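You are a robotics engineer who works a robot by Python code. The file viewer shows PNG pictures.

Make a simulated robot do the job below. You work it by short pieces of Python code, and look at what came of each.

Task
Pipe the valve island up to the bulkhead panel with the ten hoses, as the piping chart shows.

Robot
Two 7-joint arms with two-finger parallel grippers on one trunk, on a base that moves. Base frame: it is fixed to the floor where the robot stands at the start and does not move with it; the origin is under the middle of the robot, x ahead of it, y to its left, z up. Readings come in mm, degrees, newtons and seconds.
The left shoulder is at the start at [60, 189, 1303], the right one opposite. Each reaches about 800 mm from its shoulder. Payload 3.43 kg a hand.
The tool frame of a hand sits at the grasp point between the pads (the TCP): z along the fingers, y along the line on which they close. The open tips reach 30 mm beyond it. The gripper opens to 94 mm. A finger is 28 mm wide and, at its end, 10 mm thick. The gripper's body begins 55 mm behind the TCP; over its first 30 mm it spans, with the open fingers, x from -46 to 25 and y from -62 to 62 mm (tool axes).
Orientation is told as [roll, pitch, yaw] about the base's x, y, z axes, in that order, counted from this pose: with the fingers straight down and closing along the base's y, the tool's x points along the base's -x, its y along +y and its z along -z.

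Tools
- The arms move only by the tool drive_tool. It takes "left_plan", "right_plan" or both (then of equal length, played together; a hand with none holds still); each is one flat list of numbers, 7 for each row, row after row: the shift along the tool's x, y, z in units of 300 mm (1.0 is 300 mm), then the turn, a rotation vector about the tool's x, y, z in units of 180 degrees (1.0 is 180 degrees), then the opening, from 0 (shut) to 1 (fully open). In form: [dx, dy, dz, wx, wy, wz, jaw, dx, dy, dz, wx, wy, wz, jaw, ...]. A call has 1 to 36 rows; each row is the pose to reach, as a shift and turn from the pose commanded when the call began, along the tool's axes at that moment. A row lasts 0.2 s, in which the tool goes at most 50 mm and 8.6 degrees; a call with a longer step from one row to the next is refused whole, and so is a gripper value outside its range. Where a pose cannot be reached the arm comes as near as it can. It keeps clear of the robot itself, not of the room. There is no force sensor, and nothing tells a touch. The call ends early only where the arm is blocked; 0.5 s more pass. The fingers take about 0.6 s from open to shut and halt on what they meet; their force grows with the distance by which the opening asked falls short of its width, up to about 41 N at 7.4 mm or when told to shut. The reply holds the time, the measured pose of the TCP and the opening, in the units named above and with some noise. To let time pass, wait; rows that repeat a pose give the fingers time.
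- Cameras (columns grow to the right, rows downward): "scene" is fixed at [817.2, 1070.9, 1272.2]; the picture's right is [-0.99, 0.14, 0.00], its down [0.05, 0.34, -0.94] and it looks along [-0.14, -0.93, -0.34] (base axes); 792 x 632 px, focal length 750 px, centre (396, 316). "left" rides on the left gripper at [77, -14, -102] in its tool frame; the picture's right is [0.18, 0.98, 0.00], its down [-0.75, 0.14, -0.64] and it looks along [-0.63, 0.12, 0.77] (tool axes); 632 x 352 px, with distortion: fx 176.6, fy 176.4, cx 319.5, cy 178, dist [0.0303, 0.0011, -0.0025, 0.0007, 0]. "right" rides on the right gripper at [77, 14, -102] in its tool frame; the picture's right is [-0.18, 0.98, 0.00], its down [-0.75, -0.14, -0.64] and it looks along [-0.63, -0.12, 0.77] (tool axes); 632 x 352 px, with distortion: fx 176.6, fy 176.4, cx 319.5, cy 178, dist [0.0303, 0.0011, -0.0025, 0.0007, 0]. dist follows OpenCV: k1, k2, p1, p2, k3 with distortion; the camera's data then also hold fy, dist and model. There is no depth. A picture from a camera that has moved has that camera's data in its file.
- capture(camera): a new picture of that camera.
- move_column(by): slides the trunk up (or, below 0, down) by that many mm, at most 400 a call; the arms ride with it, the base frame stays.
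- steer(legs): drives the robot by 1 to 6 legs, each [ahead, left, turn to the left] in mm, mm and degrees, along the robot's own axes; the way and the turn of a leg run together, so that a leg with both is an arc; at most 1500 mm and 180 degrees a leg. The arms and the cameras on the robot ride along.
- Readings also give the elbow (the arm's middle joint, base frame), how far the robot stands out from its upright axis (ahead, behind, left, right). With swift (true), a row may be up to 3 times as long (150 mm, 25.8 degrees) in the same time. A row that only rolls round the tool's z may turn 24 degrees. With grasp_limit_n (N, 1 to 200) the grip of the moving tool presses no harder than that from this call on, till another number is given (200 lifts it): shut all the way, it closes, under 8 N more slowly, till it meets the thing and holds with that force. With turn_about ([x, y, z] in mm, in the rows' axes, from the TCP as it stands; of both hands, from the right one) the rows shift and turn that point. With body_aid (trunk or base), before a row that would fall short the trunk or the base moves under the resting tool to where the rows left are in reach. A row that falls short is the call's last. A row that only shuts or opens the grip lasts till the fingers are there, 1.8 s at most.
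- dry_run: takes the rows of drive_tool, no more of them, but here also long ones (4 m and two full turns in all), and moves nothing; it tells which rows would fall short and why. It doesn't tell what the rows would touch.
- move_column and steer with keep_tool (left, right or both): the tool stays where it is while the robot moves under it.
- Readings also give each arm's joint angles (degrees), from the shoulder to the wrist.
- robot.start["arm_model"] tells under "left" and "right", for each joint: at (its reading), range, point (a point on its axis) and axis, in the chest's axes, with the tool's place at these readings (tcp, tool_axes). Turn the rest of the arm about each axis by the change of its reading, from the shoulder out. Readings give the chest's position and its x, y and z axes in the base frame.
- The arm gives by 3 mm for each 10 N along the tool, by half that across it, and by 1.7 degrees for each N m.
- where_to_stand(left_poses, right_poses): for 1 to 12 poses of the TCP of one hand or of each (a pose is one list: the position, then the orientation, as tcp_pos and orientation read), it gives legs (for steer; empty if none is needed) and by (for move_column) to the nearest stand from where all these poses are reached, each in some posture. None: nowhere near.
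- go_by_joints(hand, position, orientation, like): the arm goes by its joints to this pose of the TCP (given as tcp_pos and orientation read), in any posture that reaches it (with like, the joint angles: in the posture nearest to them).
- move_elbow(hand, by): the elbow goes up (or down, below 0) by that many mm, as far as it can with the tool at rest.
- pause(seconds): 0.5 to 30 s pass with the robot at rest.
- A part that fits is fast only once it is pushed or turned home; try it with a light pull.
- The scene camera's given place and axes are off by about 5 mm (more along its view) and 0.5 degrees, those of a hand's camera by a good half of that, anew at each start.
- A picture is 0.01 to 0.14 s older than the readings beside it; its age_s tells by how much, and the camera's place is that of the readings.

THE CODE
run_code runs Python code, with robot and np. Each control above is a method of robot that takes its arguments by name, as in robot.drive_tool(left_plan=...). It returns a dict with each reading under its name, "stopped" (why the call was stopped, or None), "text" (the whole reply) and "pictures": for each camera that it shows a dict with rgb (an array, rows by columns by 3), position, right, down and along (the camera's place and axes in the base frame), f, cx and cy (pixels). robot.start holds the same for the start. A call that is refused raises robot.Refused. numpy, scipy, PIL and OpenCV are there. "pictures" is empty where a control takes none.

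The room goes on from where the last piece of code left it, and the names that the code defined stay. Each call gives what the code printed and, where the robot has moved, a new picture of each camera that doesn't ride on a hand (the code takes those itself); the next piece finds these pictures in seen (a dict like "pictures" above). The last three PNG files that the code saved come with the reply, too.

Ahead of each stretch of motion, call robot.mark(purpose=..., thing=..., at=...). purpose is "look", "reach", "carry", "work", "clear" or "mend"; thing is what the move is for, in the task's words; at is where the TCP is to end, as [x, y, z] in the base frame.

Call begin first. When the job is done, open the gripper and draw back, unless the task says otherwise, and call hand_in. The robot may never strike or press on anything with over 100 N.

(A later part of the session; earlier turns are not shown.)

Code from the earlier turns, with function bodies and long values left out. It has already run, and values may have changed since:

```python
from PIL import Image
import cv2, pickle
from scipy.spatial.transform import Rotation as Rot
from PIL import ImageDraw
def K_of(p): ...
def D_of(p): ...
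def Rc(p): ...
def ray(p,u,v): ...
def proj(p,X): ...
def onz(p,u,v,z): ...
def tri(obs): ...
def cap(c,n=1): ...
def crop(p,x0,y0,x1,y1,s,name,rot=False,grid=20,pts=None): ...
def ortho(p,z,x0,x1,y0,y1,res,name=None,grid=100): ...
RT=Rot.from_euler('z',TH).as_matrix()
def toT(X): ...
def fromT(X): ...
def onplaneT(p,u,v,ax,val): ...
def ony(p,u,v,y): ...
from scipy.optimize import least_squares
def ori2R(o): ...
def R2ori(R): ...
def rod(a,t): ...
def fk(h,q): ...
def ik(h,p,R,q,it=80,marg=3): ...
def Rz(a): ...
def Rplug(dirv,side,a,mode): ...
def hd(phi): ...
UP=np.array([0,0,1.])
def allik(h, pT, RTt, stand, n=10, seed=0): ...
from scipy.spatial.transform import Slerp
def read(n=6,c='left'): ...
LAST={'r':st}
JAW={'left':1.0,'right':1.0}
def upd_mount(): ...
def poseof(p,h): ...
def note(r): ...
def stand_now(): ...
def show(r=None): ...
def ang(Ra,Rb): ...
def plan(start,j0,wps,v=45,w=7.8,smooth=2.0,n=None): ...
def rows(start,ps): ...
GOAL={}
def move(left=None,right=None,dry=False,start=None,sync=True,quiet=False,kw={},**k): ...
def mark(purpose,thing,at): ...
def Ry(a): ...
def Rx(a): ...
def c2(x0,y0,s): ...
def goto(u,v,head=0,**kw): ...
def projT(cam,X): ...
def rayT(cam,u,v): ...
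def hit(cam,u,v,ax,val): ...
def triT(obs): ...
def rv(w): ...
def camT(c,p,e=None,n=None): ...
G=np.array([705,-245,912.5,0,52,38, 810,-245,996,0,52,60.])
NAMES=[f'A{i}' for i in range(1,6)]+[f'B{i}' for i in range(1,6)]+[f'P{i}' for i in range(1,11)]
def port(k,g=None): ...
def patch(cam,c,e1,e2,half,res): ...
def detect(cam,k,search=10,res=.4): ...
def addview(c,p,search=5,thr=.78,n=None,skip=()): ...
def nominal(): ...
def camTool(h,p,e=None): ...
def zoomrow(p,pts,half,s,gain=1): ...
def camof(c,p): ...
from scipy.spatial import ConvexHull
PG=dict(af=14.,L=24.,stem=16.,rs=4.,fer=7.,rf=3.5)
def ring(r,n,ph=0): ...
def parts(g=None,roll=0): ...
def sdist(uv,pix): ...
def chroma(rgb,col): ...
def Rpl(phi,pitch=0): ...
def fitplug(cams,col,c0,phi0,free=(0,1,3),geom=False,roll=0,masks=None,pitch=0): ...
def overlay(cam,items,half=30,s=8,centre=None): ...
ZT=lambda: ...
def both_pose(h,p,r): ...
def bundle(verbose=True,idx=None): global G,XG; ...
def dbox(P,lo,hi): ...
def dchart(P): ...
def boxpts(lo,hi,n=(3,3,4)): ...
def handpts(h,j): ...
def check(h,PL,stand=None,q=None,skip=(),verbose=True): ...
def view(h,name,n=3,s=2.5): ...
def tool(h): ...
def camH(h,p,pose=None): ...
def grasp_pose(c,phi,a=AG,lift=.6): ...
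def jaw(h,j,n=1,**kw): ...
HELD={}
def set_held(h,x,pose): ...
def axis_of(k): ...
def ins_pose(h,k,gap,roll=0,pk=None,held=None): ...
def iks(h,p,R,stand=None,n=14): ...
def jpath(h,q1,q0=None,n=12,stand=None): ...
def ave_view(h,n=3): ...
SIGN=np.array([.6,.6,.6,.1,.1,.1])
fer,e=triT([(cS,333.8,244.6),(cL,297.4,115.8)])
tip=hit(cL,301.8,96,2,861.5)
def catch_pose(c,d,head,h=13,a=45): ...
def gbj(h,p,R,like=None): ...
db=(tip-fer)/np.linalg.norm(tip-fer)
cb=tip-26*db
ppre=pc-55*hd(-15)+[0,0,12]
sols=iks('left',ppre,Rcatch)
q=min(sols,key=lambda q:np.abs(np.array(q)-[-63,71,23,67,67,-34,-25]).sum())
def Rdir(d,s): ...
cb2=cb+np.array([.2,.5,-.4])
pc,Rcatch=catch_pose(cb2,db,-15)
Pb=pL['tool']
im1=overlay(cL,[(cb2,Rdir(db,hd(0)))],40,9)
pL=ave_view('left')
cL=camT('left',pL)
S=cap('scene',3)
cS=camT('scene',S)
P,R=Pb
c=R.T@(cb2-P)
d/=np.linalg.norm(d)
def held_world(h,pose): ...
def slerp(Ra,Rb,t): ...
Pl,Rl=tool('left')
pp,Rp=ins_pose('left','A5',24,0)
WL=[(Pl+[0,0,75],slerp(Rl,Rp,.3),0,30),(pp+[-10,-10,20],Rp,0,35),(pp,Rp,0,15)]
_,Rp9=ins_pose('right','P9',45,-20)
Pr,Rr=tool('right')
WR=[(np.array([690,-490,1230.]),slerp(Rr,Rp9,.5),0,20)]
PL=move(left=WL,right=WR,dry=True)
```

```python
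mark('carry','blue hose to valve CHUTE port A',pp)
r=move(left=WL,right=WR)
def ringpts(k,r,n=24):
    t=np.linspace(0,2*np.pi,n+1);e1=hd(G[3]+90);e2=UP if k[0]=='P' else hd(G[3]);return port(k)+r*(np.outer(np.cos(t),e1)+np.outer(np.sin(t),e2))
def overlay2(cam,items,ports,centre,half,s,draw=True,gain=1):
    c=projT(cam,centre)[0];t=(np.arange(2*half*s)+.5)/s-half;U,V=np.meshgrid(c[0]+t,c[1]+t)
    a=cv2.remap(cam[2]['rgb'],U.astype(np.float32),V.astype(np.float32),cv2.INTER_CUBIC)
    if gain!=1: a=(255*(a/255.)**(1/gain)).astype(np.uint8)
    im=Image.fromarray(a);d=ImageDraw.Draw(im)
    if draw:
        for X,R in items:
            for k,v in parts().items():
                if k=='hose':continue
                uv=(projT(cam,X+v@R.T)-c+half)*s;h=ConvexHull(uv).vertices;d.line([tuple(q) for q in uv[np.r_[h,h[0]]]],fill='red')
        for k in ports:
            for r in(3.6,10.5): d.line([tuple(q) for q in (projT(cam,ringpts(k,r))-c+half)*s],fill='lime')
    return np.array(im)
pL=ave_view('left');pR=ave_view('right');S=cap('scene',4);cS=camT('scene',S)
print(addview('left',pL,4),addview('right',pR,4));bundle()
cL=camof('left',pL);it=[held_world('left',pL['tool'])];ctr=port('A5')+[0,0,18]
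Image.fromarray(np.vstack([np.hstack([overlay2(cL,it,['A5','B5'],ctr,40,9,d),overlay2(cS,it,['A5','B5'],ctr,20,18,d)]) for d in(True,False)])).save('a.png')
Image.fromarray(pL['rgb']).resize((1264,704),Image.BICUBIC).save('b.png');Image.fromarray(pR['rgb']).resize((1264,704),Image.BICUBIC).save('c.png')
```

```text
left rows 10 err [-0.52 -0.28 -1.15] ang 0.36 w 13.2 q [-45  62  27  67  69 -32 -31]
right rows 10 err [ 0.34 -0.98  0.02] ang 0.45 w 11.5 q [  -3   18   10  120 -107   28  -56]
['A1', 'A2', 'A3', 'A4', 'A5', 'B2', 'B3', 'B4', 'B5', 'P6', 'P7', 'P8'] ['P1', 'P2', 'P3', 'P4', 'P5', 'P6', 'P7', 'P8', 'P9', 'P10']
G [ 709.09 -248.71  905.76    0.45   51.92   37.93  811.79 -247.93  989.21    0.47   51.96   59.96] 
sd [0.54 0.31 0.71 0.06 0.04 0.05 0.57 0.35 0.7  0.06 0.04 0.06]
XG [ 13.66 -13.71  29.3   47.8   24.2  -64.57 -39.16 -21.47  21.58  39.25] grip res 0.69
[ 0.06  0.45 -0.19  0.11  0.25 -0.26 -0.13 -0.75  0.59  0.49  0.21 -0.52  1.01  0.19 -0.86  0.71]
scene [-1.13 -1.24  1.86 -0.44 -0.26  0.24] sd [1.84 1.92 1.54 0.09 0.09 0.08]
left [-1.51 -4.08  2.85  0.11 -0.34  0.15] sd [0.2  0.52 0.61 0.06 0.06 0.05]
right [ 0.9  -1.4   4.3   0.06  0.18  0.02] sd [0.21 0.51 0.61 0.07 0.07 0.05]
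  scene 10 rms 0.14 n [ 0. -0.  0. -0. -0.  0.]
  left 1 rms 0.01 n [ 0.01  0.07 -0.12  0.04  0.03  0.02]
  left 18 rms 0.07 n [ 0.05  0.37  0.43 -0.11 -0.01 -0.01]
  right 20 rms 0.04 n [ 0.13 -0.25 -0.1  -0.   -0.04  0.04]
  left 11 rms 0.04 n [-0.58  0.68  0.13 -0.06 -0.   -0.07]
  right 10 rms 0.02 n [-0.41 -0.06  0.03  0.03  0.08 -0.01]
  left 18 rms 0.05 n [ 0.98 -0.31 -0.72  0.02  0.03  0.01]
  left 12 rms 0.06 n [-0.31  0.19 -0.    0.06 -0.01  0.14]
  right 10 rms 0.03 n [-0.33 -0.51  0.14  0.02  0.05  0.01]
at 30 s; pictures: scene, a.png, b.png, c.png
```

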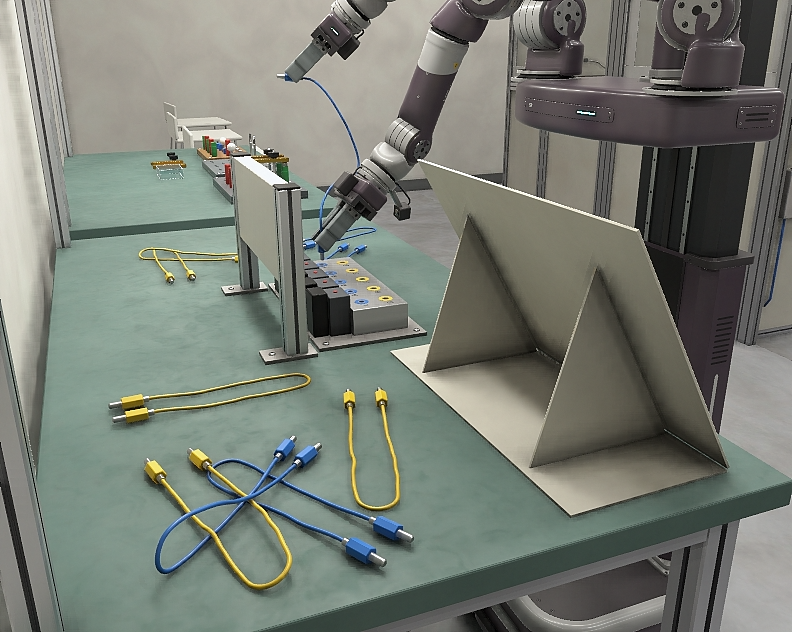

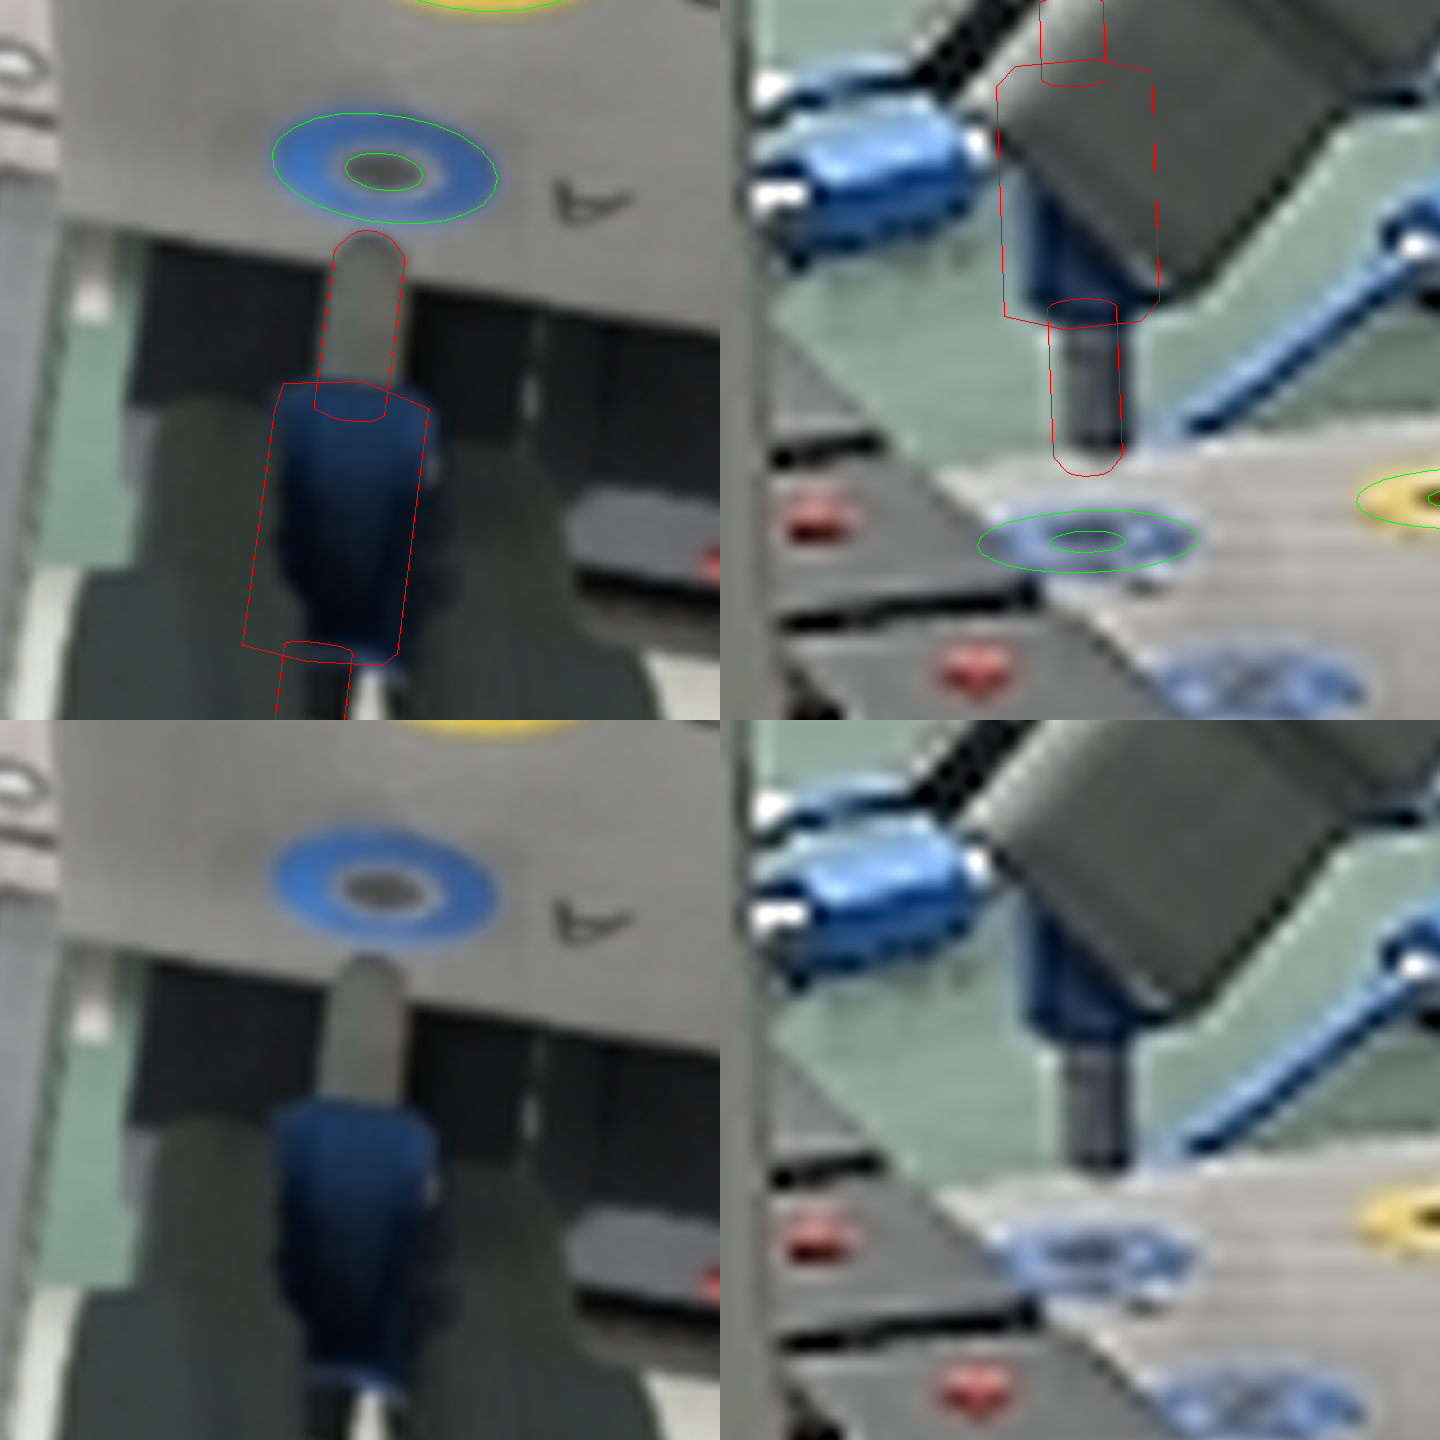

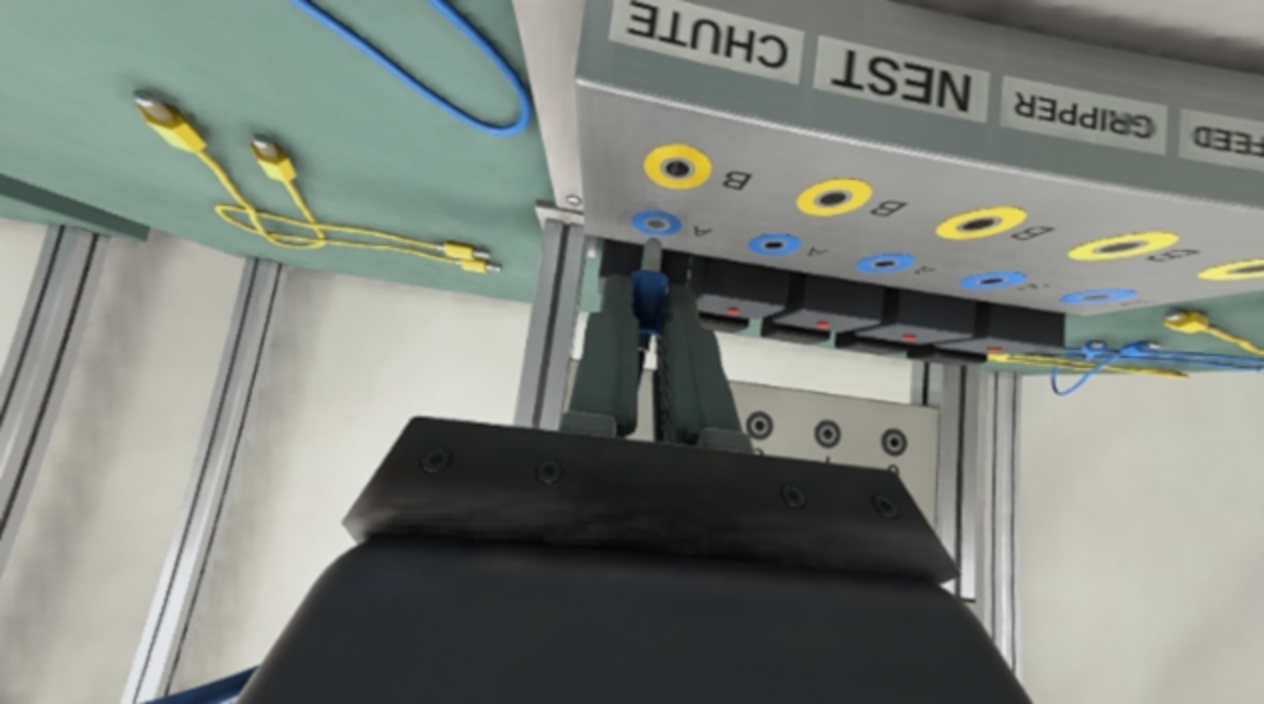

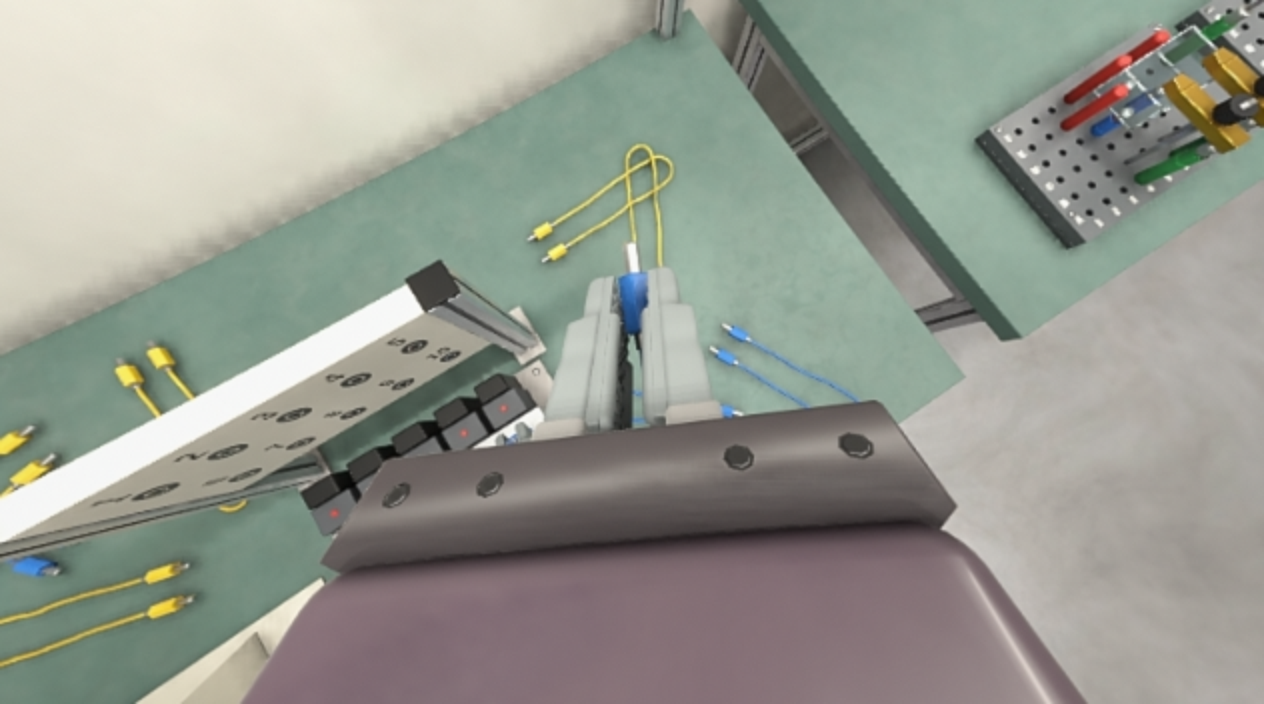

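```python
def pnp(h,p,skip=(),search=4,thr=.8):
    cam=camT(h,p);o={}
    for k in NAMES:
        if k in skip or k in USED: continue
        d=detect(cam,k,search)
        if d and d[1]>thr:o[k]=d[0]
    n=np.zeros(6);rms=0
    if o:
        X=np.array([port(k) for k in o]);Y=np.array(list(o.values()))
        def res(n):
            d=(projT(camT(h,p,n=n),X)-Y).ravel()/.12;return np.r_[np.sign(d)*np.sqrt(2*np.log1p(d*d/2)),n/SIGN]
        n=least_squares(res,n).x;rms=np.sqrt(((projT(camT(h,p,n=n),X)-Y)**2).mean())
    cam=camT(h,p,n=n);t,Rm,_=camTool(h,p);R=cam[1]@Rm.T
    return cam,(cam[0]-R@t,R),(list(o),round(float(rms),2),n)
USED=set()
def state(h,k,pose):
    c,Rp=held_world(h,pose);d=Rp[:,0];ax=axis_of(k);tip=c+d*(PG['L']/2+PG['stem']);face=c+d*PG['L']/2
    off=tip-port(k);off=off-ax*(off@ax);return dict(gap=round(float((port(k)-face)@ax),2),tipoff=off,tilt=round(float(np.degrees(np.arccos(min(1,d@ax)))),2))
def look(h,k,name='a.png',sc=True,gain=1.4):
    p=ave_view(h);cam,pose,info=pnp(h,p,skip=(k,));print('pnp',info);print(state(h,k,pose))
    it=[held_world(h,pose)];ctr=port(k)-axis_of(k)*16;S=cap('scene',4);cS=camT('scene',S)
    Image.fromarray(np.vstack([np.hstack([overlay2(cam,it,[k],ctr,36,9,d,gain),overlay2(cS,it,[k],ctr,18,18,d,gain)]) for d in(True,False)])).save(name)
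    return p,cam,pose
cam,pose,info=pnp('left',pL);print(info,state('left','A5',pose))
mark('work','blue hose plug into valve CHUTE port A',ins_pose('left','A5',0)[0])
r=move(left=[(*ins_pose('left','A5',19),0,5),(*ins_pose('left','A5',5),0,5)],start={'left':pose},smooth=1)
p,cam,pose=look('left','A5')
```

```text
(['A1', 'A2', 'A3', 'A4', 'A5', 'B2', 'B3', 'B4', 'B5', 'P6', 'P7', 'P8'], 0.06, array([-0.35,  0.21,  0.03,  0.05, -0.01,  0.13])) {'gap': 23.01, 'tipoff': array([-0.85,  0.17,  0.  ]), 'tilt': 0.38}
left rows 5 err [0.6  0.57 1.58] ang 0.5 w 13.2 q [-44  66  27  64  68 -32 -30]
pnp (['A3', 'A4', 'B2', 'B3', 'B4', 'B5'], 0.06, array([ 0.19,  0.24, -0.08, -0.04, -0.01, -0.04]))
{'gap': 6.63, 'tipoff': array([1.2, 0.5, 0. ]), 'tilt': 0.52}
at 32 s; pictures: scene, a.png
```

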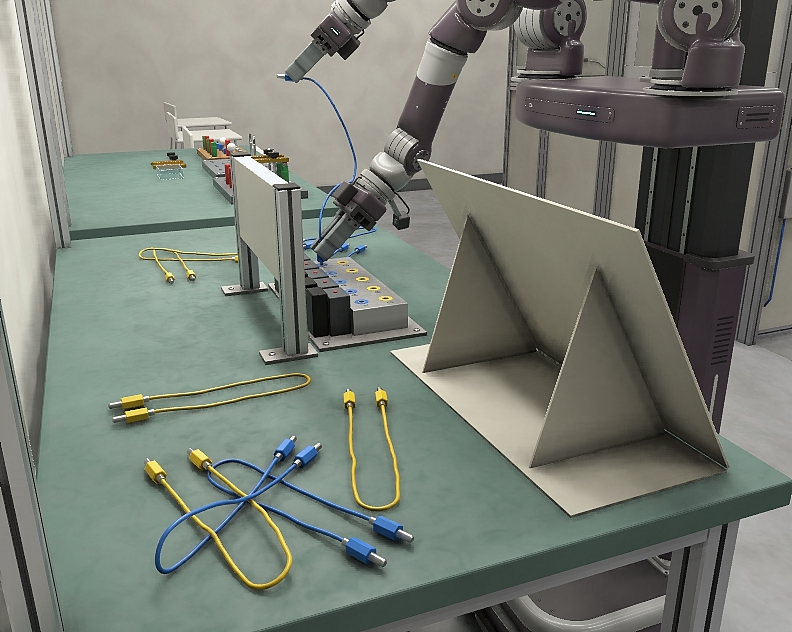

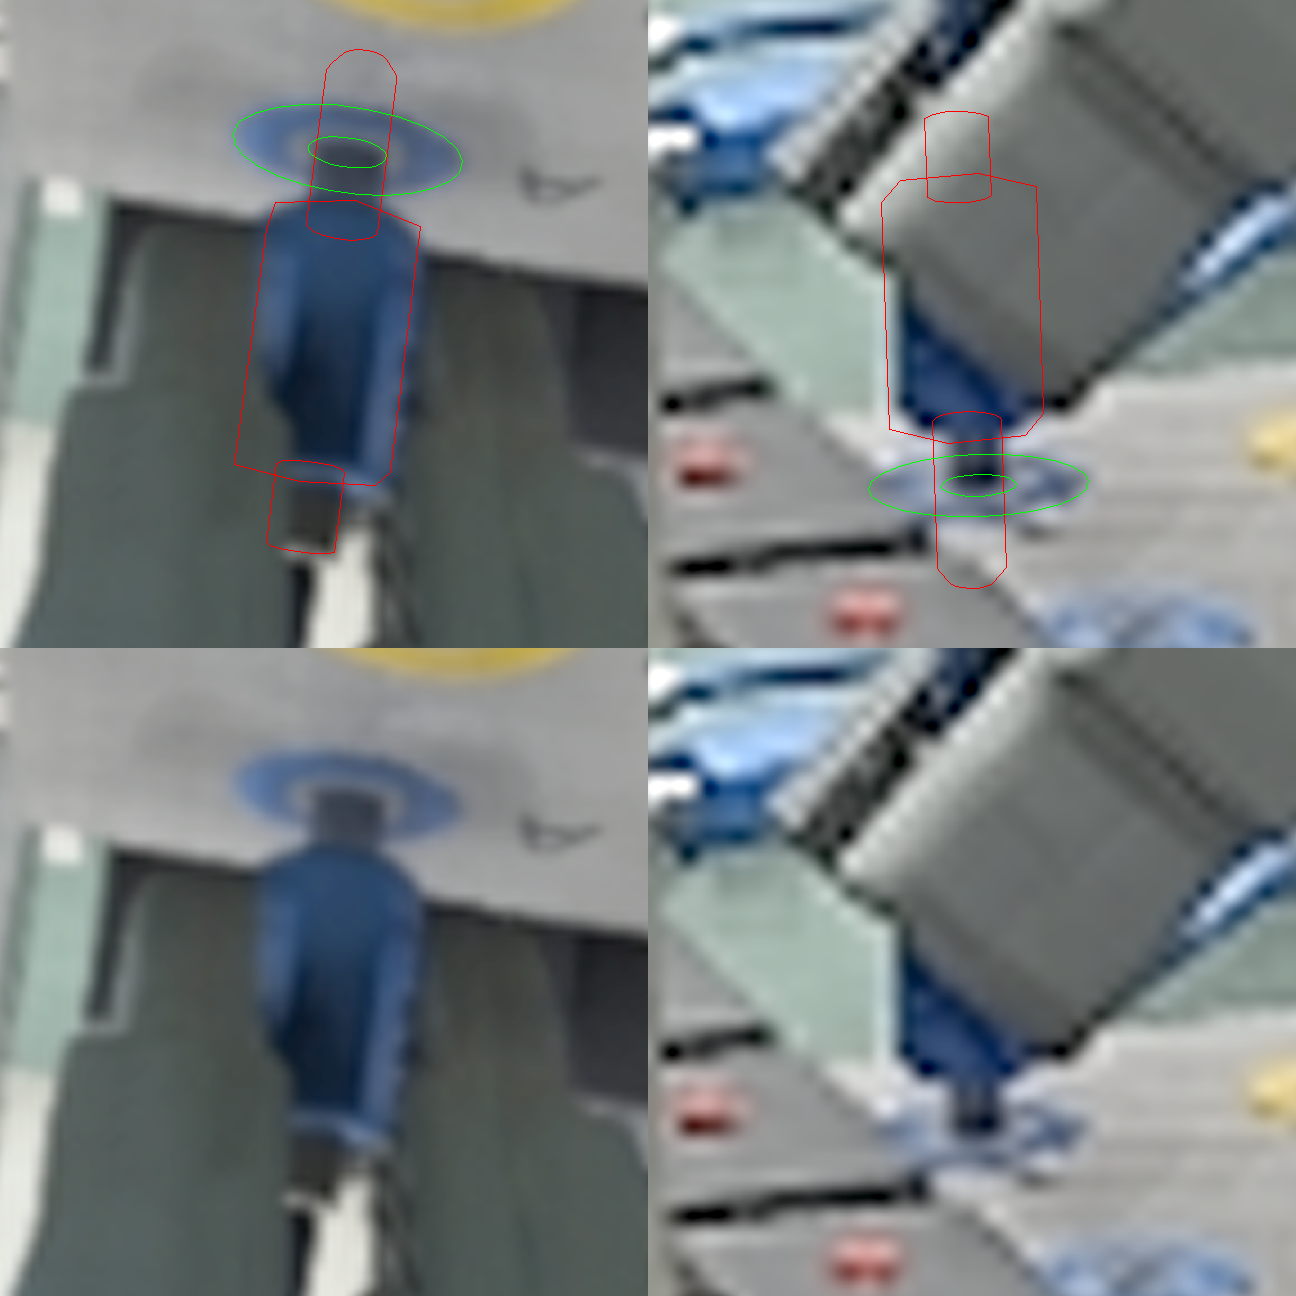

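```python
def push(h,k,gap,v=4,**kw):
    P,R=GOAL[h];ax=axis_of(k);g0=state(h,k,(P,R))['gap']
    return move(**{h:[(P+ax*(g0-gap),R,0,v)]},start={h:(P,R)},smooth=.6,**kw)
r=push('left','A5',-4)
p,cam,pose=look('left','A5')
```

```text
left rows 3 err [0.63 0.32 4.37] ang 0.63 w 13.2 q [-45  67  27  63  68 -32 -30]
pnp (['A3', 'A4', 'B2', 'B3', 'B4', 'B5'], 0.06, array([-0.06,  0.35, -0.05, -0.03, -0.05, -0.07]))
{'gap': 0.6, 'tipoff': array([1.15, 0.32, 0.  ]), 'tilt': 0.68}
at 33 s; pictures: scene, a.png
```

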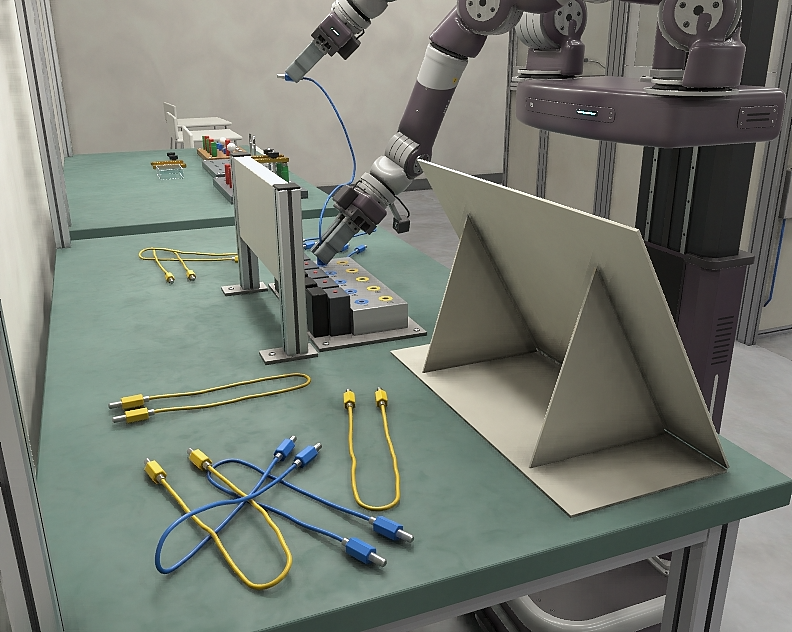

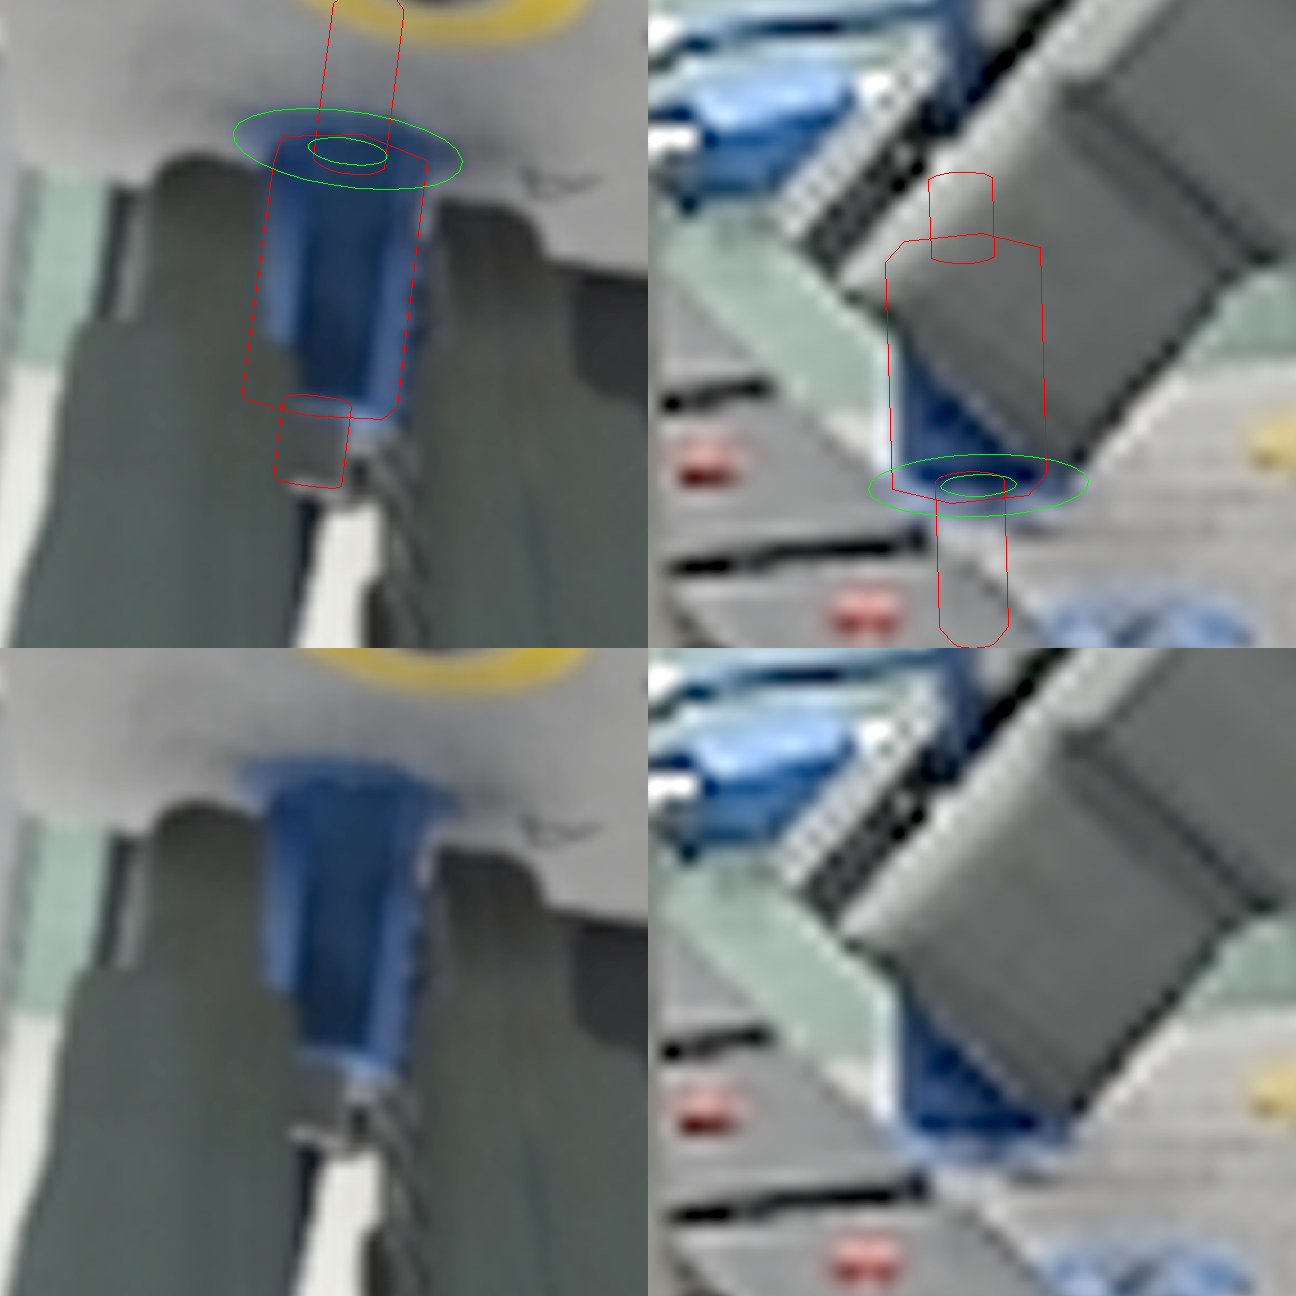

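```python
def gapnow(h,k):
    p=ave_view(h,2);cam,pose,info=pnp(h,p,skip=(k,));s=state(h,k,pose);print('   cmd gap',state(h,k,GOAL[h])['gap'],s,len(info[0]),info[1]);return p,cam,pose
r=push('left','A5',-6.5);pa=gapnow('left','A5')
r=push('left','A5',4);pb=gapnow('left','A5')
Image.fromarray(np.vstack([np.hstack([overlay2(q[1],[held_world('left',q[2])],['A5'],port('A5')+[0,0,14],30,11,d,1.5) for q in(pa,pb)]) for d in (True,False)])).save('a.png')
```

```text
left rows 2 err [0.36 0.49 6.54] ang 0.81 w 13.2 q [-45  68  27  63  68 -32 -30]
   cmd gap -6.5 {'gap': -0.01, 'tipoff': array([1.21, 0.26, 0.  ]), 'tilt': 0.76} 6 0.05
left rows 4 err [ 1.5   0.37 -3.78] ang 0.5 w 13.2 q [-44  66  27  64  68 -31 -30]
   cmd gap 4.0 {'gap': -0.05, 'tipoff': array([0.93, 0.22, 0.  ]), 'tilt': 0.43} 6 0.07
at 34 s; pictures: scene, a.png
```

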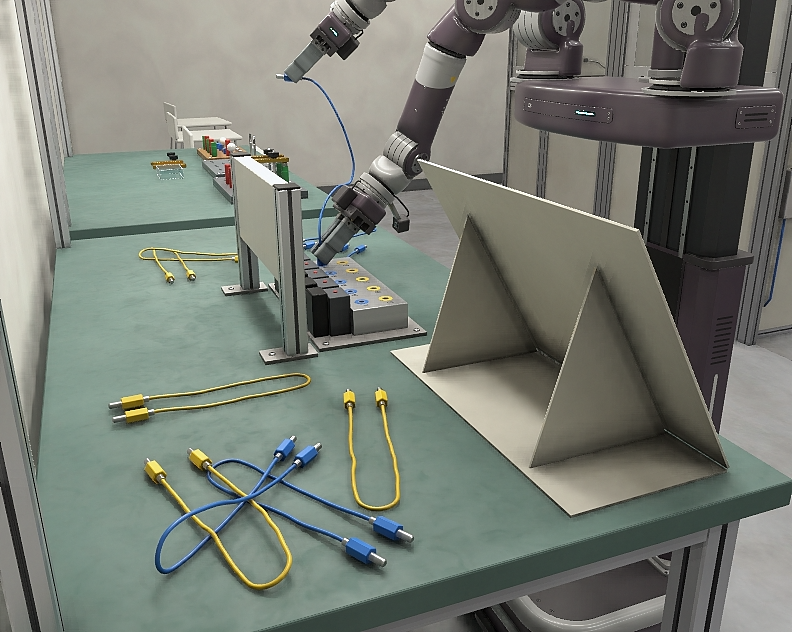

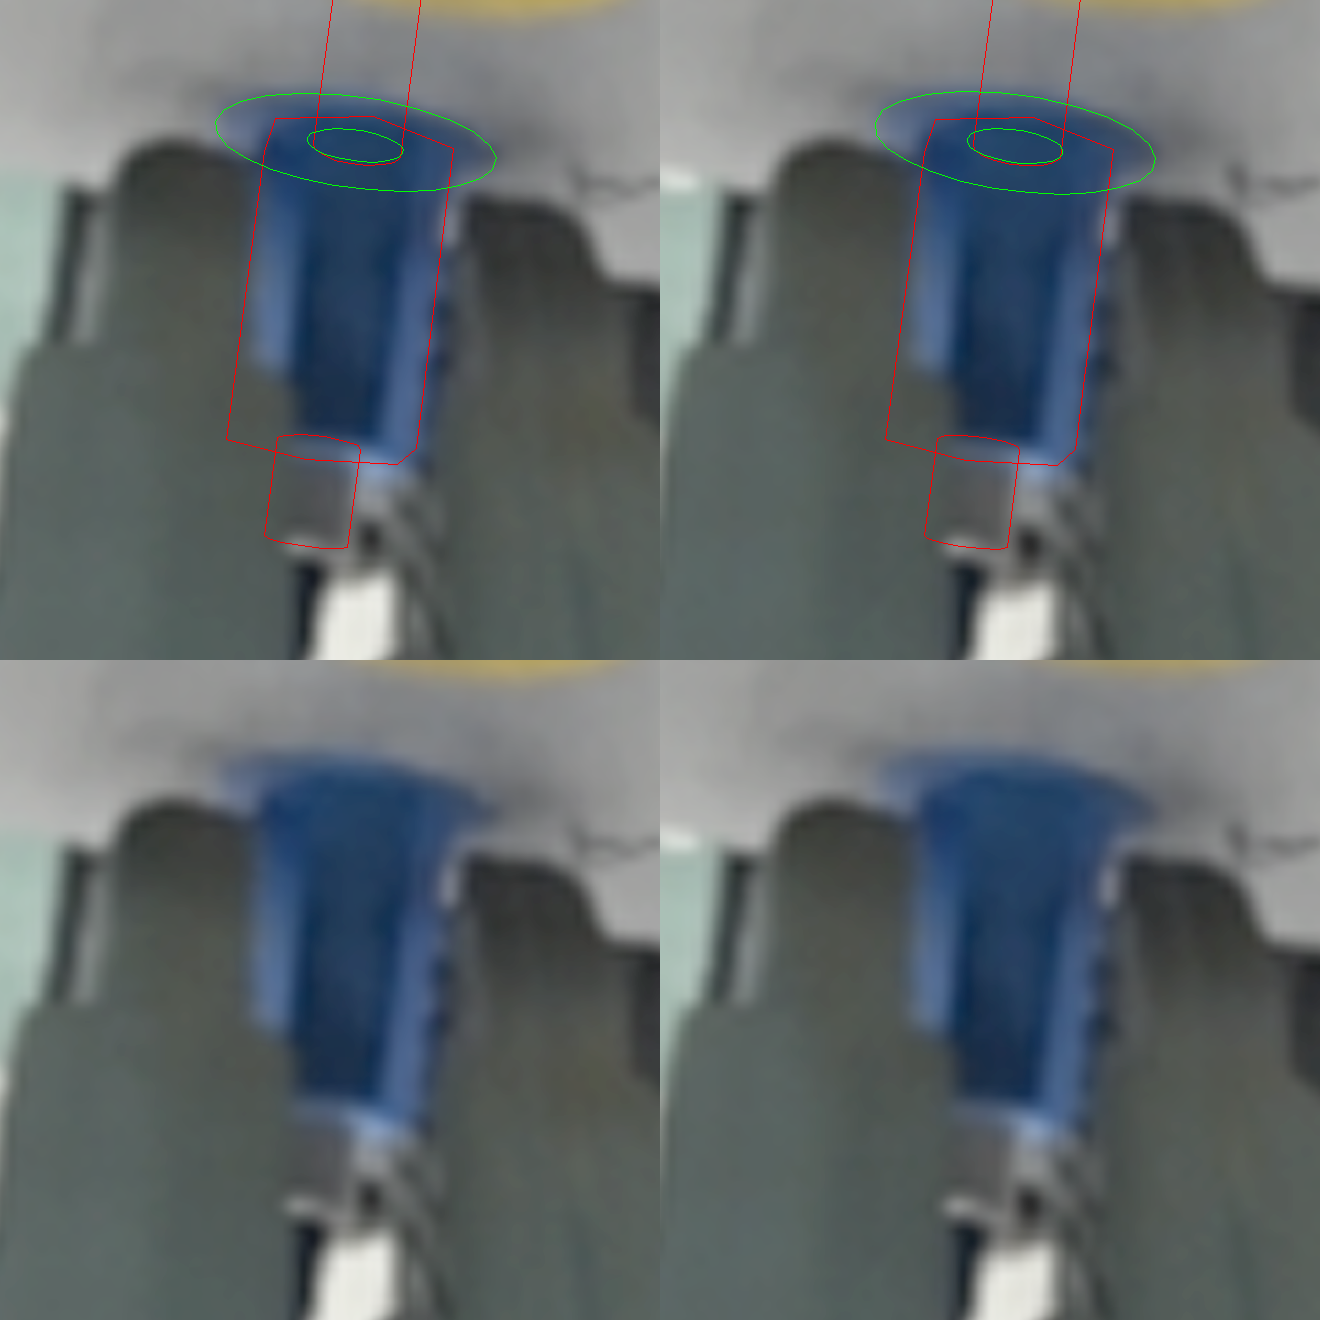

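```python
USED.add('A5')
def fingers(cam,pose,j,c,half,s,im):
    im=Image.fromarray(im);d=ImageDraw.Draw(im);P,R=pose;w=j*47+.8
    for sg in(-1,1):
        for y in(w,w+9.3):
            X=P+np.array([[-13.7,sg*y,0],[-13.7,sg*y,29.3],[13.7,sg*y,29.3],[13.7,sg*y,0]])@R.T
            d.line([tuple(q) for q in (projT(cam,X)-projT(cam,c)[0]+half)*s],fill='cyan')
    return np.array(im)
def inhand(h,name='a.png',gain=1.2):
    p=ave_view(h);cam,pose,info=pnp(h,p);print(info);it=[held_world(h,pose)];ctr=it[0][0]+it[0][1][:,0]*5;S=cap('scene',5);cS=camT('scene',S)
    j=LAST['r'][h+'_width']/94
    top=np.hstack([overlay2(cam,it,[],ctr,36,9,True,gain),fingers(cS,pose,j,ctr,18,18,overlay2(cS,it,[],ctr,18,18,True,gain))])
    Image.fromarray(np.vstack([top,np.hstack([overlay2(cam,it,[],ctr,36,9,False,gain),overlay2(cS,it,[],ctr,18,18,False,gain)])])).save(name)
    return p,cam,pose,cS
_=inhand('right')
```

```text
(['P1', 'P2', 'P3', 'P4', 'P5', 'P6', 'P7', 'P8', 'P9', 'P10'], 0.04, array([ 0.06, -0.76,  0.51,  0.05,  0.  , -0.04]))
at 34 s; pictures: a.png
```

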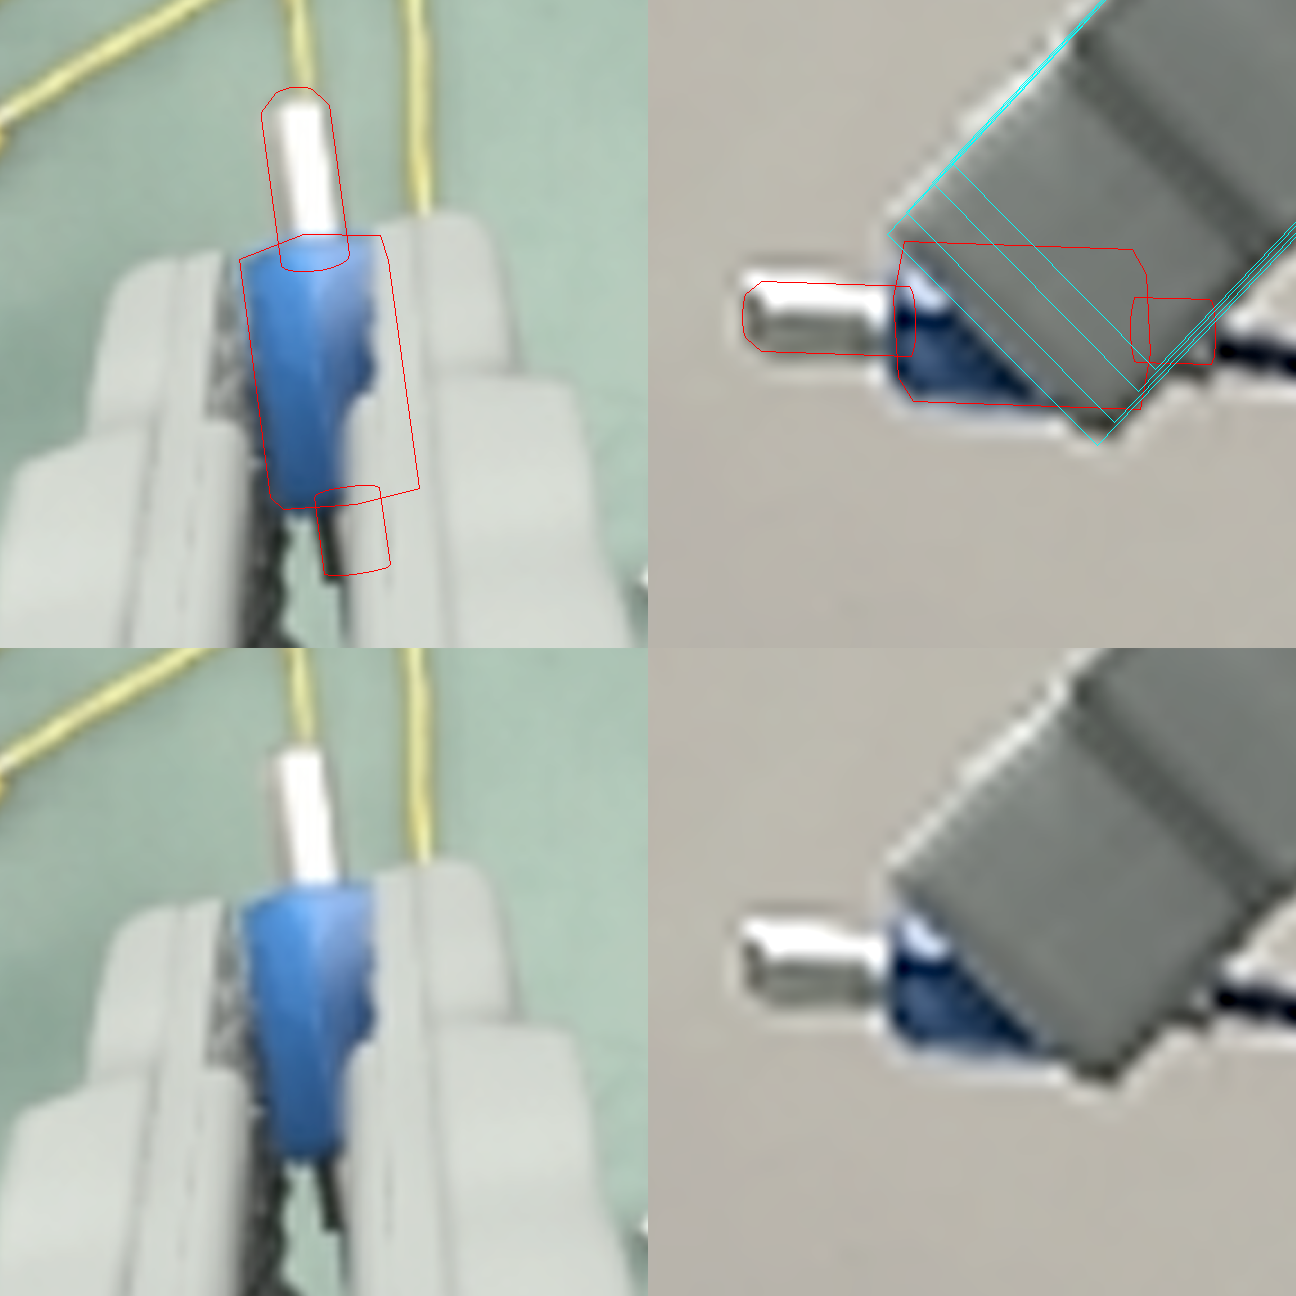

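```python
def move(left=None,right=None,dry=False,start=None,sync=True,quiet=False,kw={},delay={},**k):
    W={h:w for h,w in(('left',left),('right',right)) if w}
    S={h:(start[h] if start and h in start else tool(h)) for h in W}
    PL={h:plan(S[h],JAW[h],W[h],**k) for h in W};N=max(len(PL[h])+delay.get(h,0) for h in W)
    for h in W:
        dl=delay.get(h,0);sy=sync if isinstance(sync,bool) else h in sync
        if sy: PL[h]=plan(S[h],JAW[h],W[h],**{**k,'n':N-dl})
        PL[h]=[(S[h][0],S[h][1],JAW[h])]*dl+PL[h];PL[h]+=[PL[h][-1]]*(N-len(PL[h]))
    if dry:
        idx=list(range(N)) if N<=36 else [int(round(x)) for x in np.linspace(0,N-1,36)]
        r=robot.dry_run(**{h+'_plan':rows(S[h],[PL[h][i] for i in idx]) for h in W});print(N,'rows:',r['text']);PL['ok']=r['text'].startswith('every row');return PL
    i=0;parts_=int(np.ceil(N/36));per=int(np.ceil(N/parts_))
    while i<N:
        r=robot.drive_tool(**{h+'_plan':rows(S[h],PL[h][i:i+per]) for h in W},**kw)
        for h in W: S[h]=PL[h][min(i+per,N)-1][:2];JAW[h]=PL[h][min(i+per,N)-1][2];GOAL[h]=S[h]
        i+=per
        if r['stopped']:break
    note(r)
    if r['stopped']: print('STOPPED',r['stopped'],r['text'][:600])
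    for h in W:
        p,R=tool(h)
        if not quiet: print(h,'t',r['clock'],'rows',N,'err',p-PL[h][-1][0],'ang',round(ang(R,PL[h][-1][1]),2),'w',r[h+'_width'],'q',np.round(r[h+'_joint angles']).astype(int))
    return r
def release(h,k,j=26/94):
    """ease the pull off, then open"""
    P,R=GOAL[h];ax=axis_of(k);g0=state(h,k,(P,R))['gap'];P2=P+ax*g0;o=rows((P,R),[(P2,R,0.),(P2,R,j),(P2,R,j)])
    r=robot.drive_tool(**{h+'_plan':o});JAW[h]=j;GOAL[h]=(P2,R);note(r);USED.add(k);print(h,'released',r[h+'_width'],r['stopped']);return r
mark('clear','blue hose plug in valve CHUTE port A',[540,-170,1010])
release('left','A5')
Pl,Rl=tool('left');Pr,Rr=tool('right')
WL=[(Pl+[-50,0,22],Rl,None,30),(np.array([600,-300,1000.]),Rl,None),(np.array([530,-160,1010.]),Rz(-20)@Rl,40/94)]
pp,Rp=ins_pose('right','P9',26,-20)
WR=[(pp+[-40,-50,70],Rp,0,35),(pp+[-15,0,0],Rp,0,25),(pp,Rp,0,12)]
PL=move(left=WL,right=WR,dry=True,sync=False,delay={'right':4});print(check('left',PL['left'])[-1]);print(check('right',PL['right']).round()[::2])
```

```text
left released 26.4 None
17 rows: every row is in reach
left ik worst 0.2 end q [-22  19  69 107   1 -60   1] near: [(('fing', 'block'), 5, 0), (('fing', 'sol'), 10, 0)]
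[-21.62  18.82  69.46 107.05   0.68 -59.62   0.87]
right ik worst 0.2 end q [ -26   59   17   87 -120   37  -48] near: []
[[  -3.   18.   10.  120. -107.   29.  -56.]
 [  -3.   18.   10.  120. -107.   29.  -56.]
 [  -4.   19.   11.  119. -109.   29.  -55.]
 [ -10.   24.   16.  116. -119.   33.  -46.]
 [ -16.   31.   20.  111. -125.   36.  -42.]
 [ -21.   40.   22.  105. -129.   38.  -41.]
 [ -24.   49.   21.   97. -126.   39.  -43.]
 [ -26.   57.   18.   89. -121.   38.  -46.]
 [ -26.   59.   17.   87. -120.   37.  -48.]]
at 35 s; pictures: scene
```

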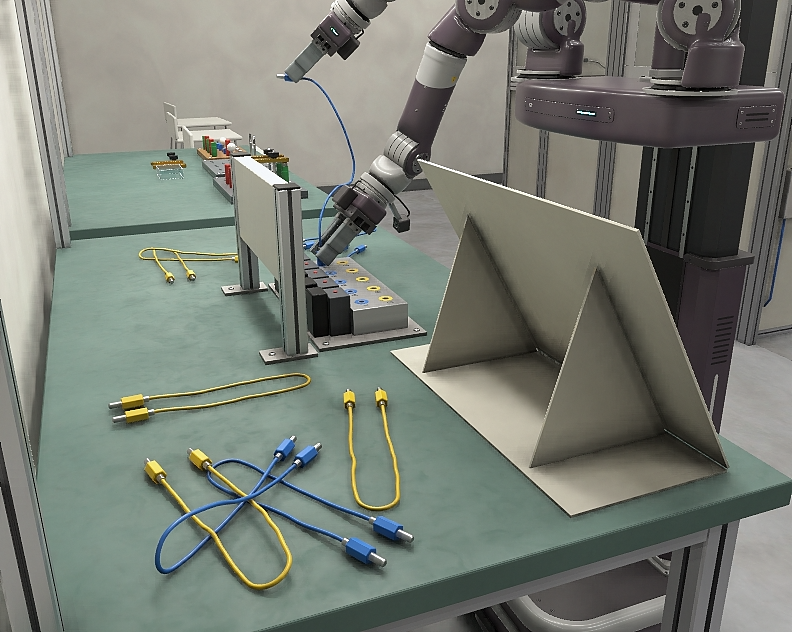

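```python
WL=[(Pl+[-50,0,22],Rl,None,30),(np.array([600,-300,990.]),Rl,None),(np.array([555,-165,995.]),Rz(-12)@Rl,40/94)]
mark('carry','blue hose to bulkhead port 9',pp)
r=move(left=WL,right=WR,sync=False,delay={'right':4})
p,cam,pose=look('right','P9')
Image.fromarray(p['rgb']).resize((1264,704),Image.BICUBIC).save('b.png')
pL=ave_view('left');Image.fromarray(pL['rgb']).resize((1264,704),Image.BICUBIC).rotate(180).save('c.png')
```

```text
left t 39.5 rows 17 err [-0.69  0.52  2.17] ang 0.39 w 39.4 q [-27  28  60 106  12 -59   5]
right t 39.5 rows 17 err [-1.07  0.16  0.73] ang 0.33 w 11.5 q [ -26   57   20   86 -120   37  -48]
pnp (['A1', 'P3', 'P4', 'P5', 'P6', 'P7', 'P8', 'P10'], 0.08, array([-0.22,  0.73,  1.31,  0.07, -0.01, -0.04]))
{'gap': 27.16, 'tipoff': array([-0.01,  1.16,  2.23]), 'tilt': 0.31}
at 40 s; pictures: scene, a.png, b.png, c.png
```

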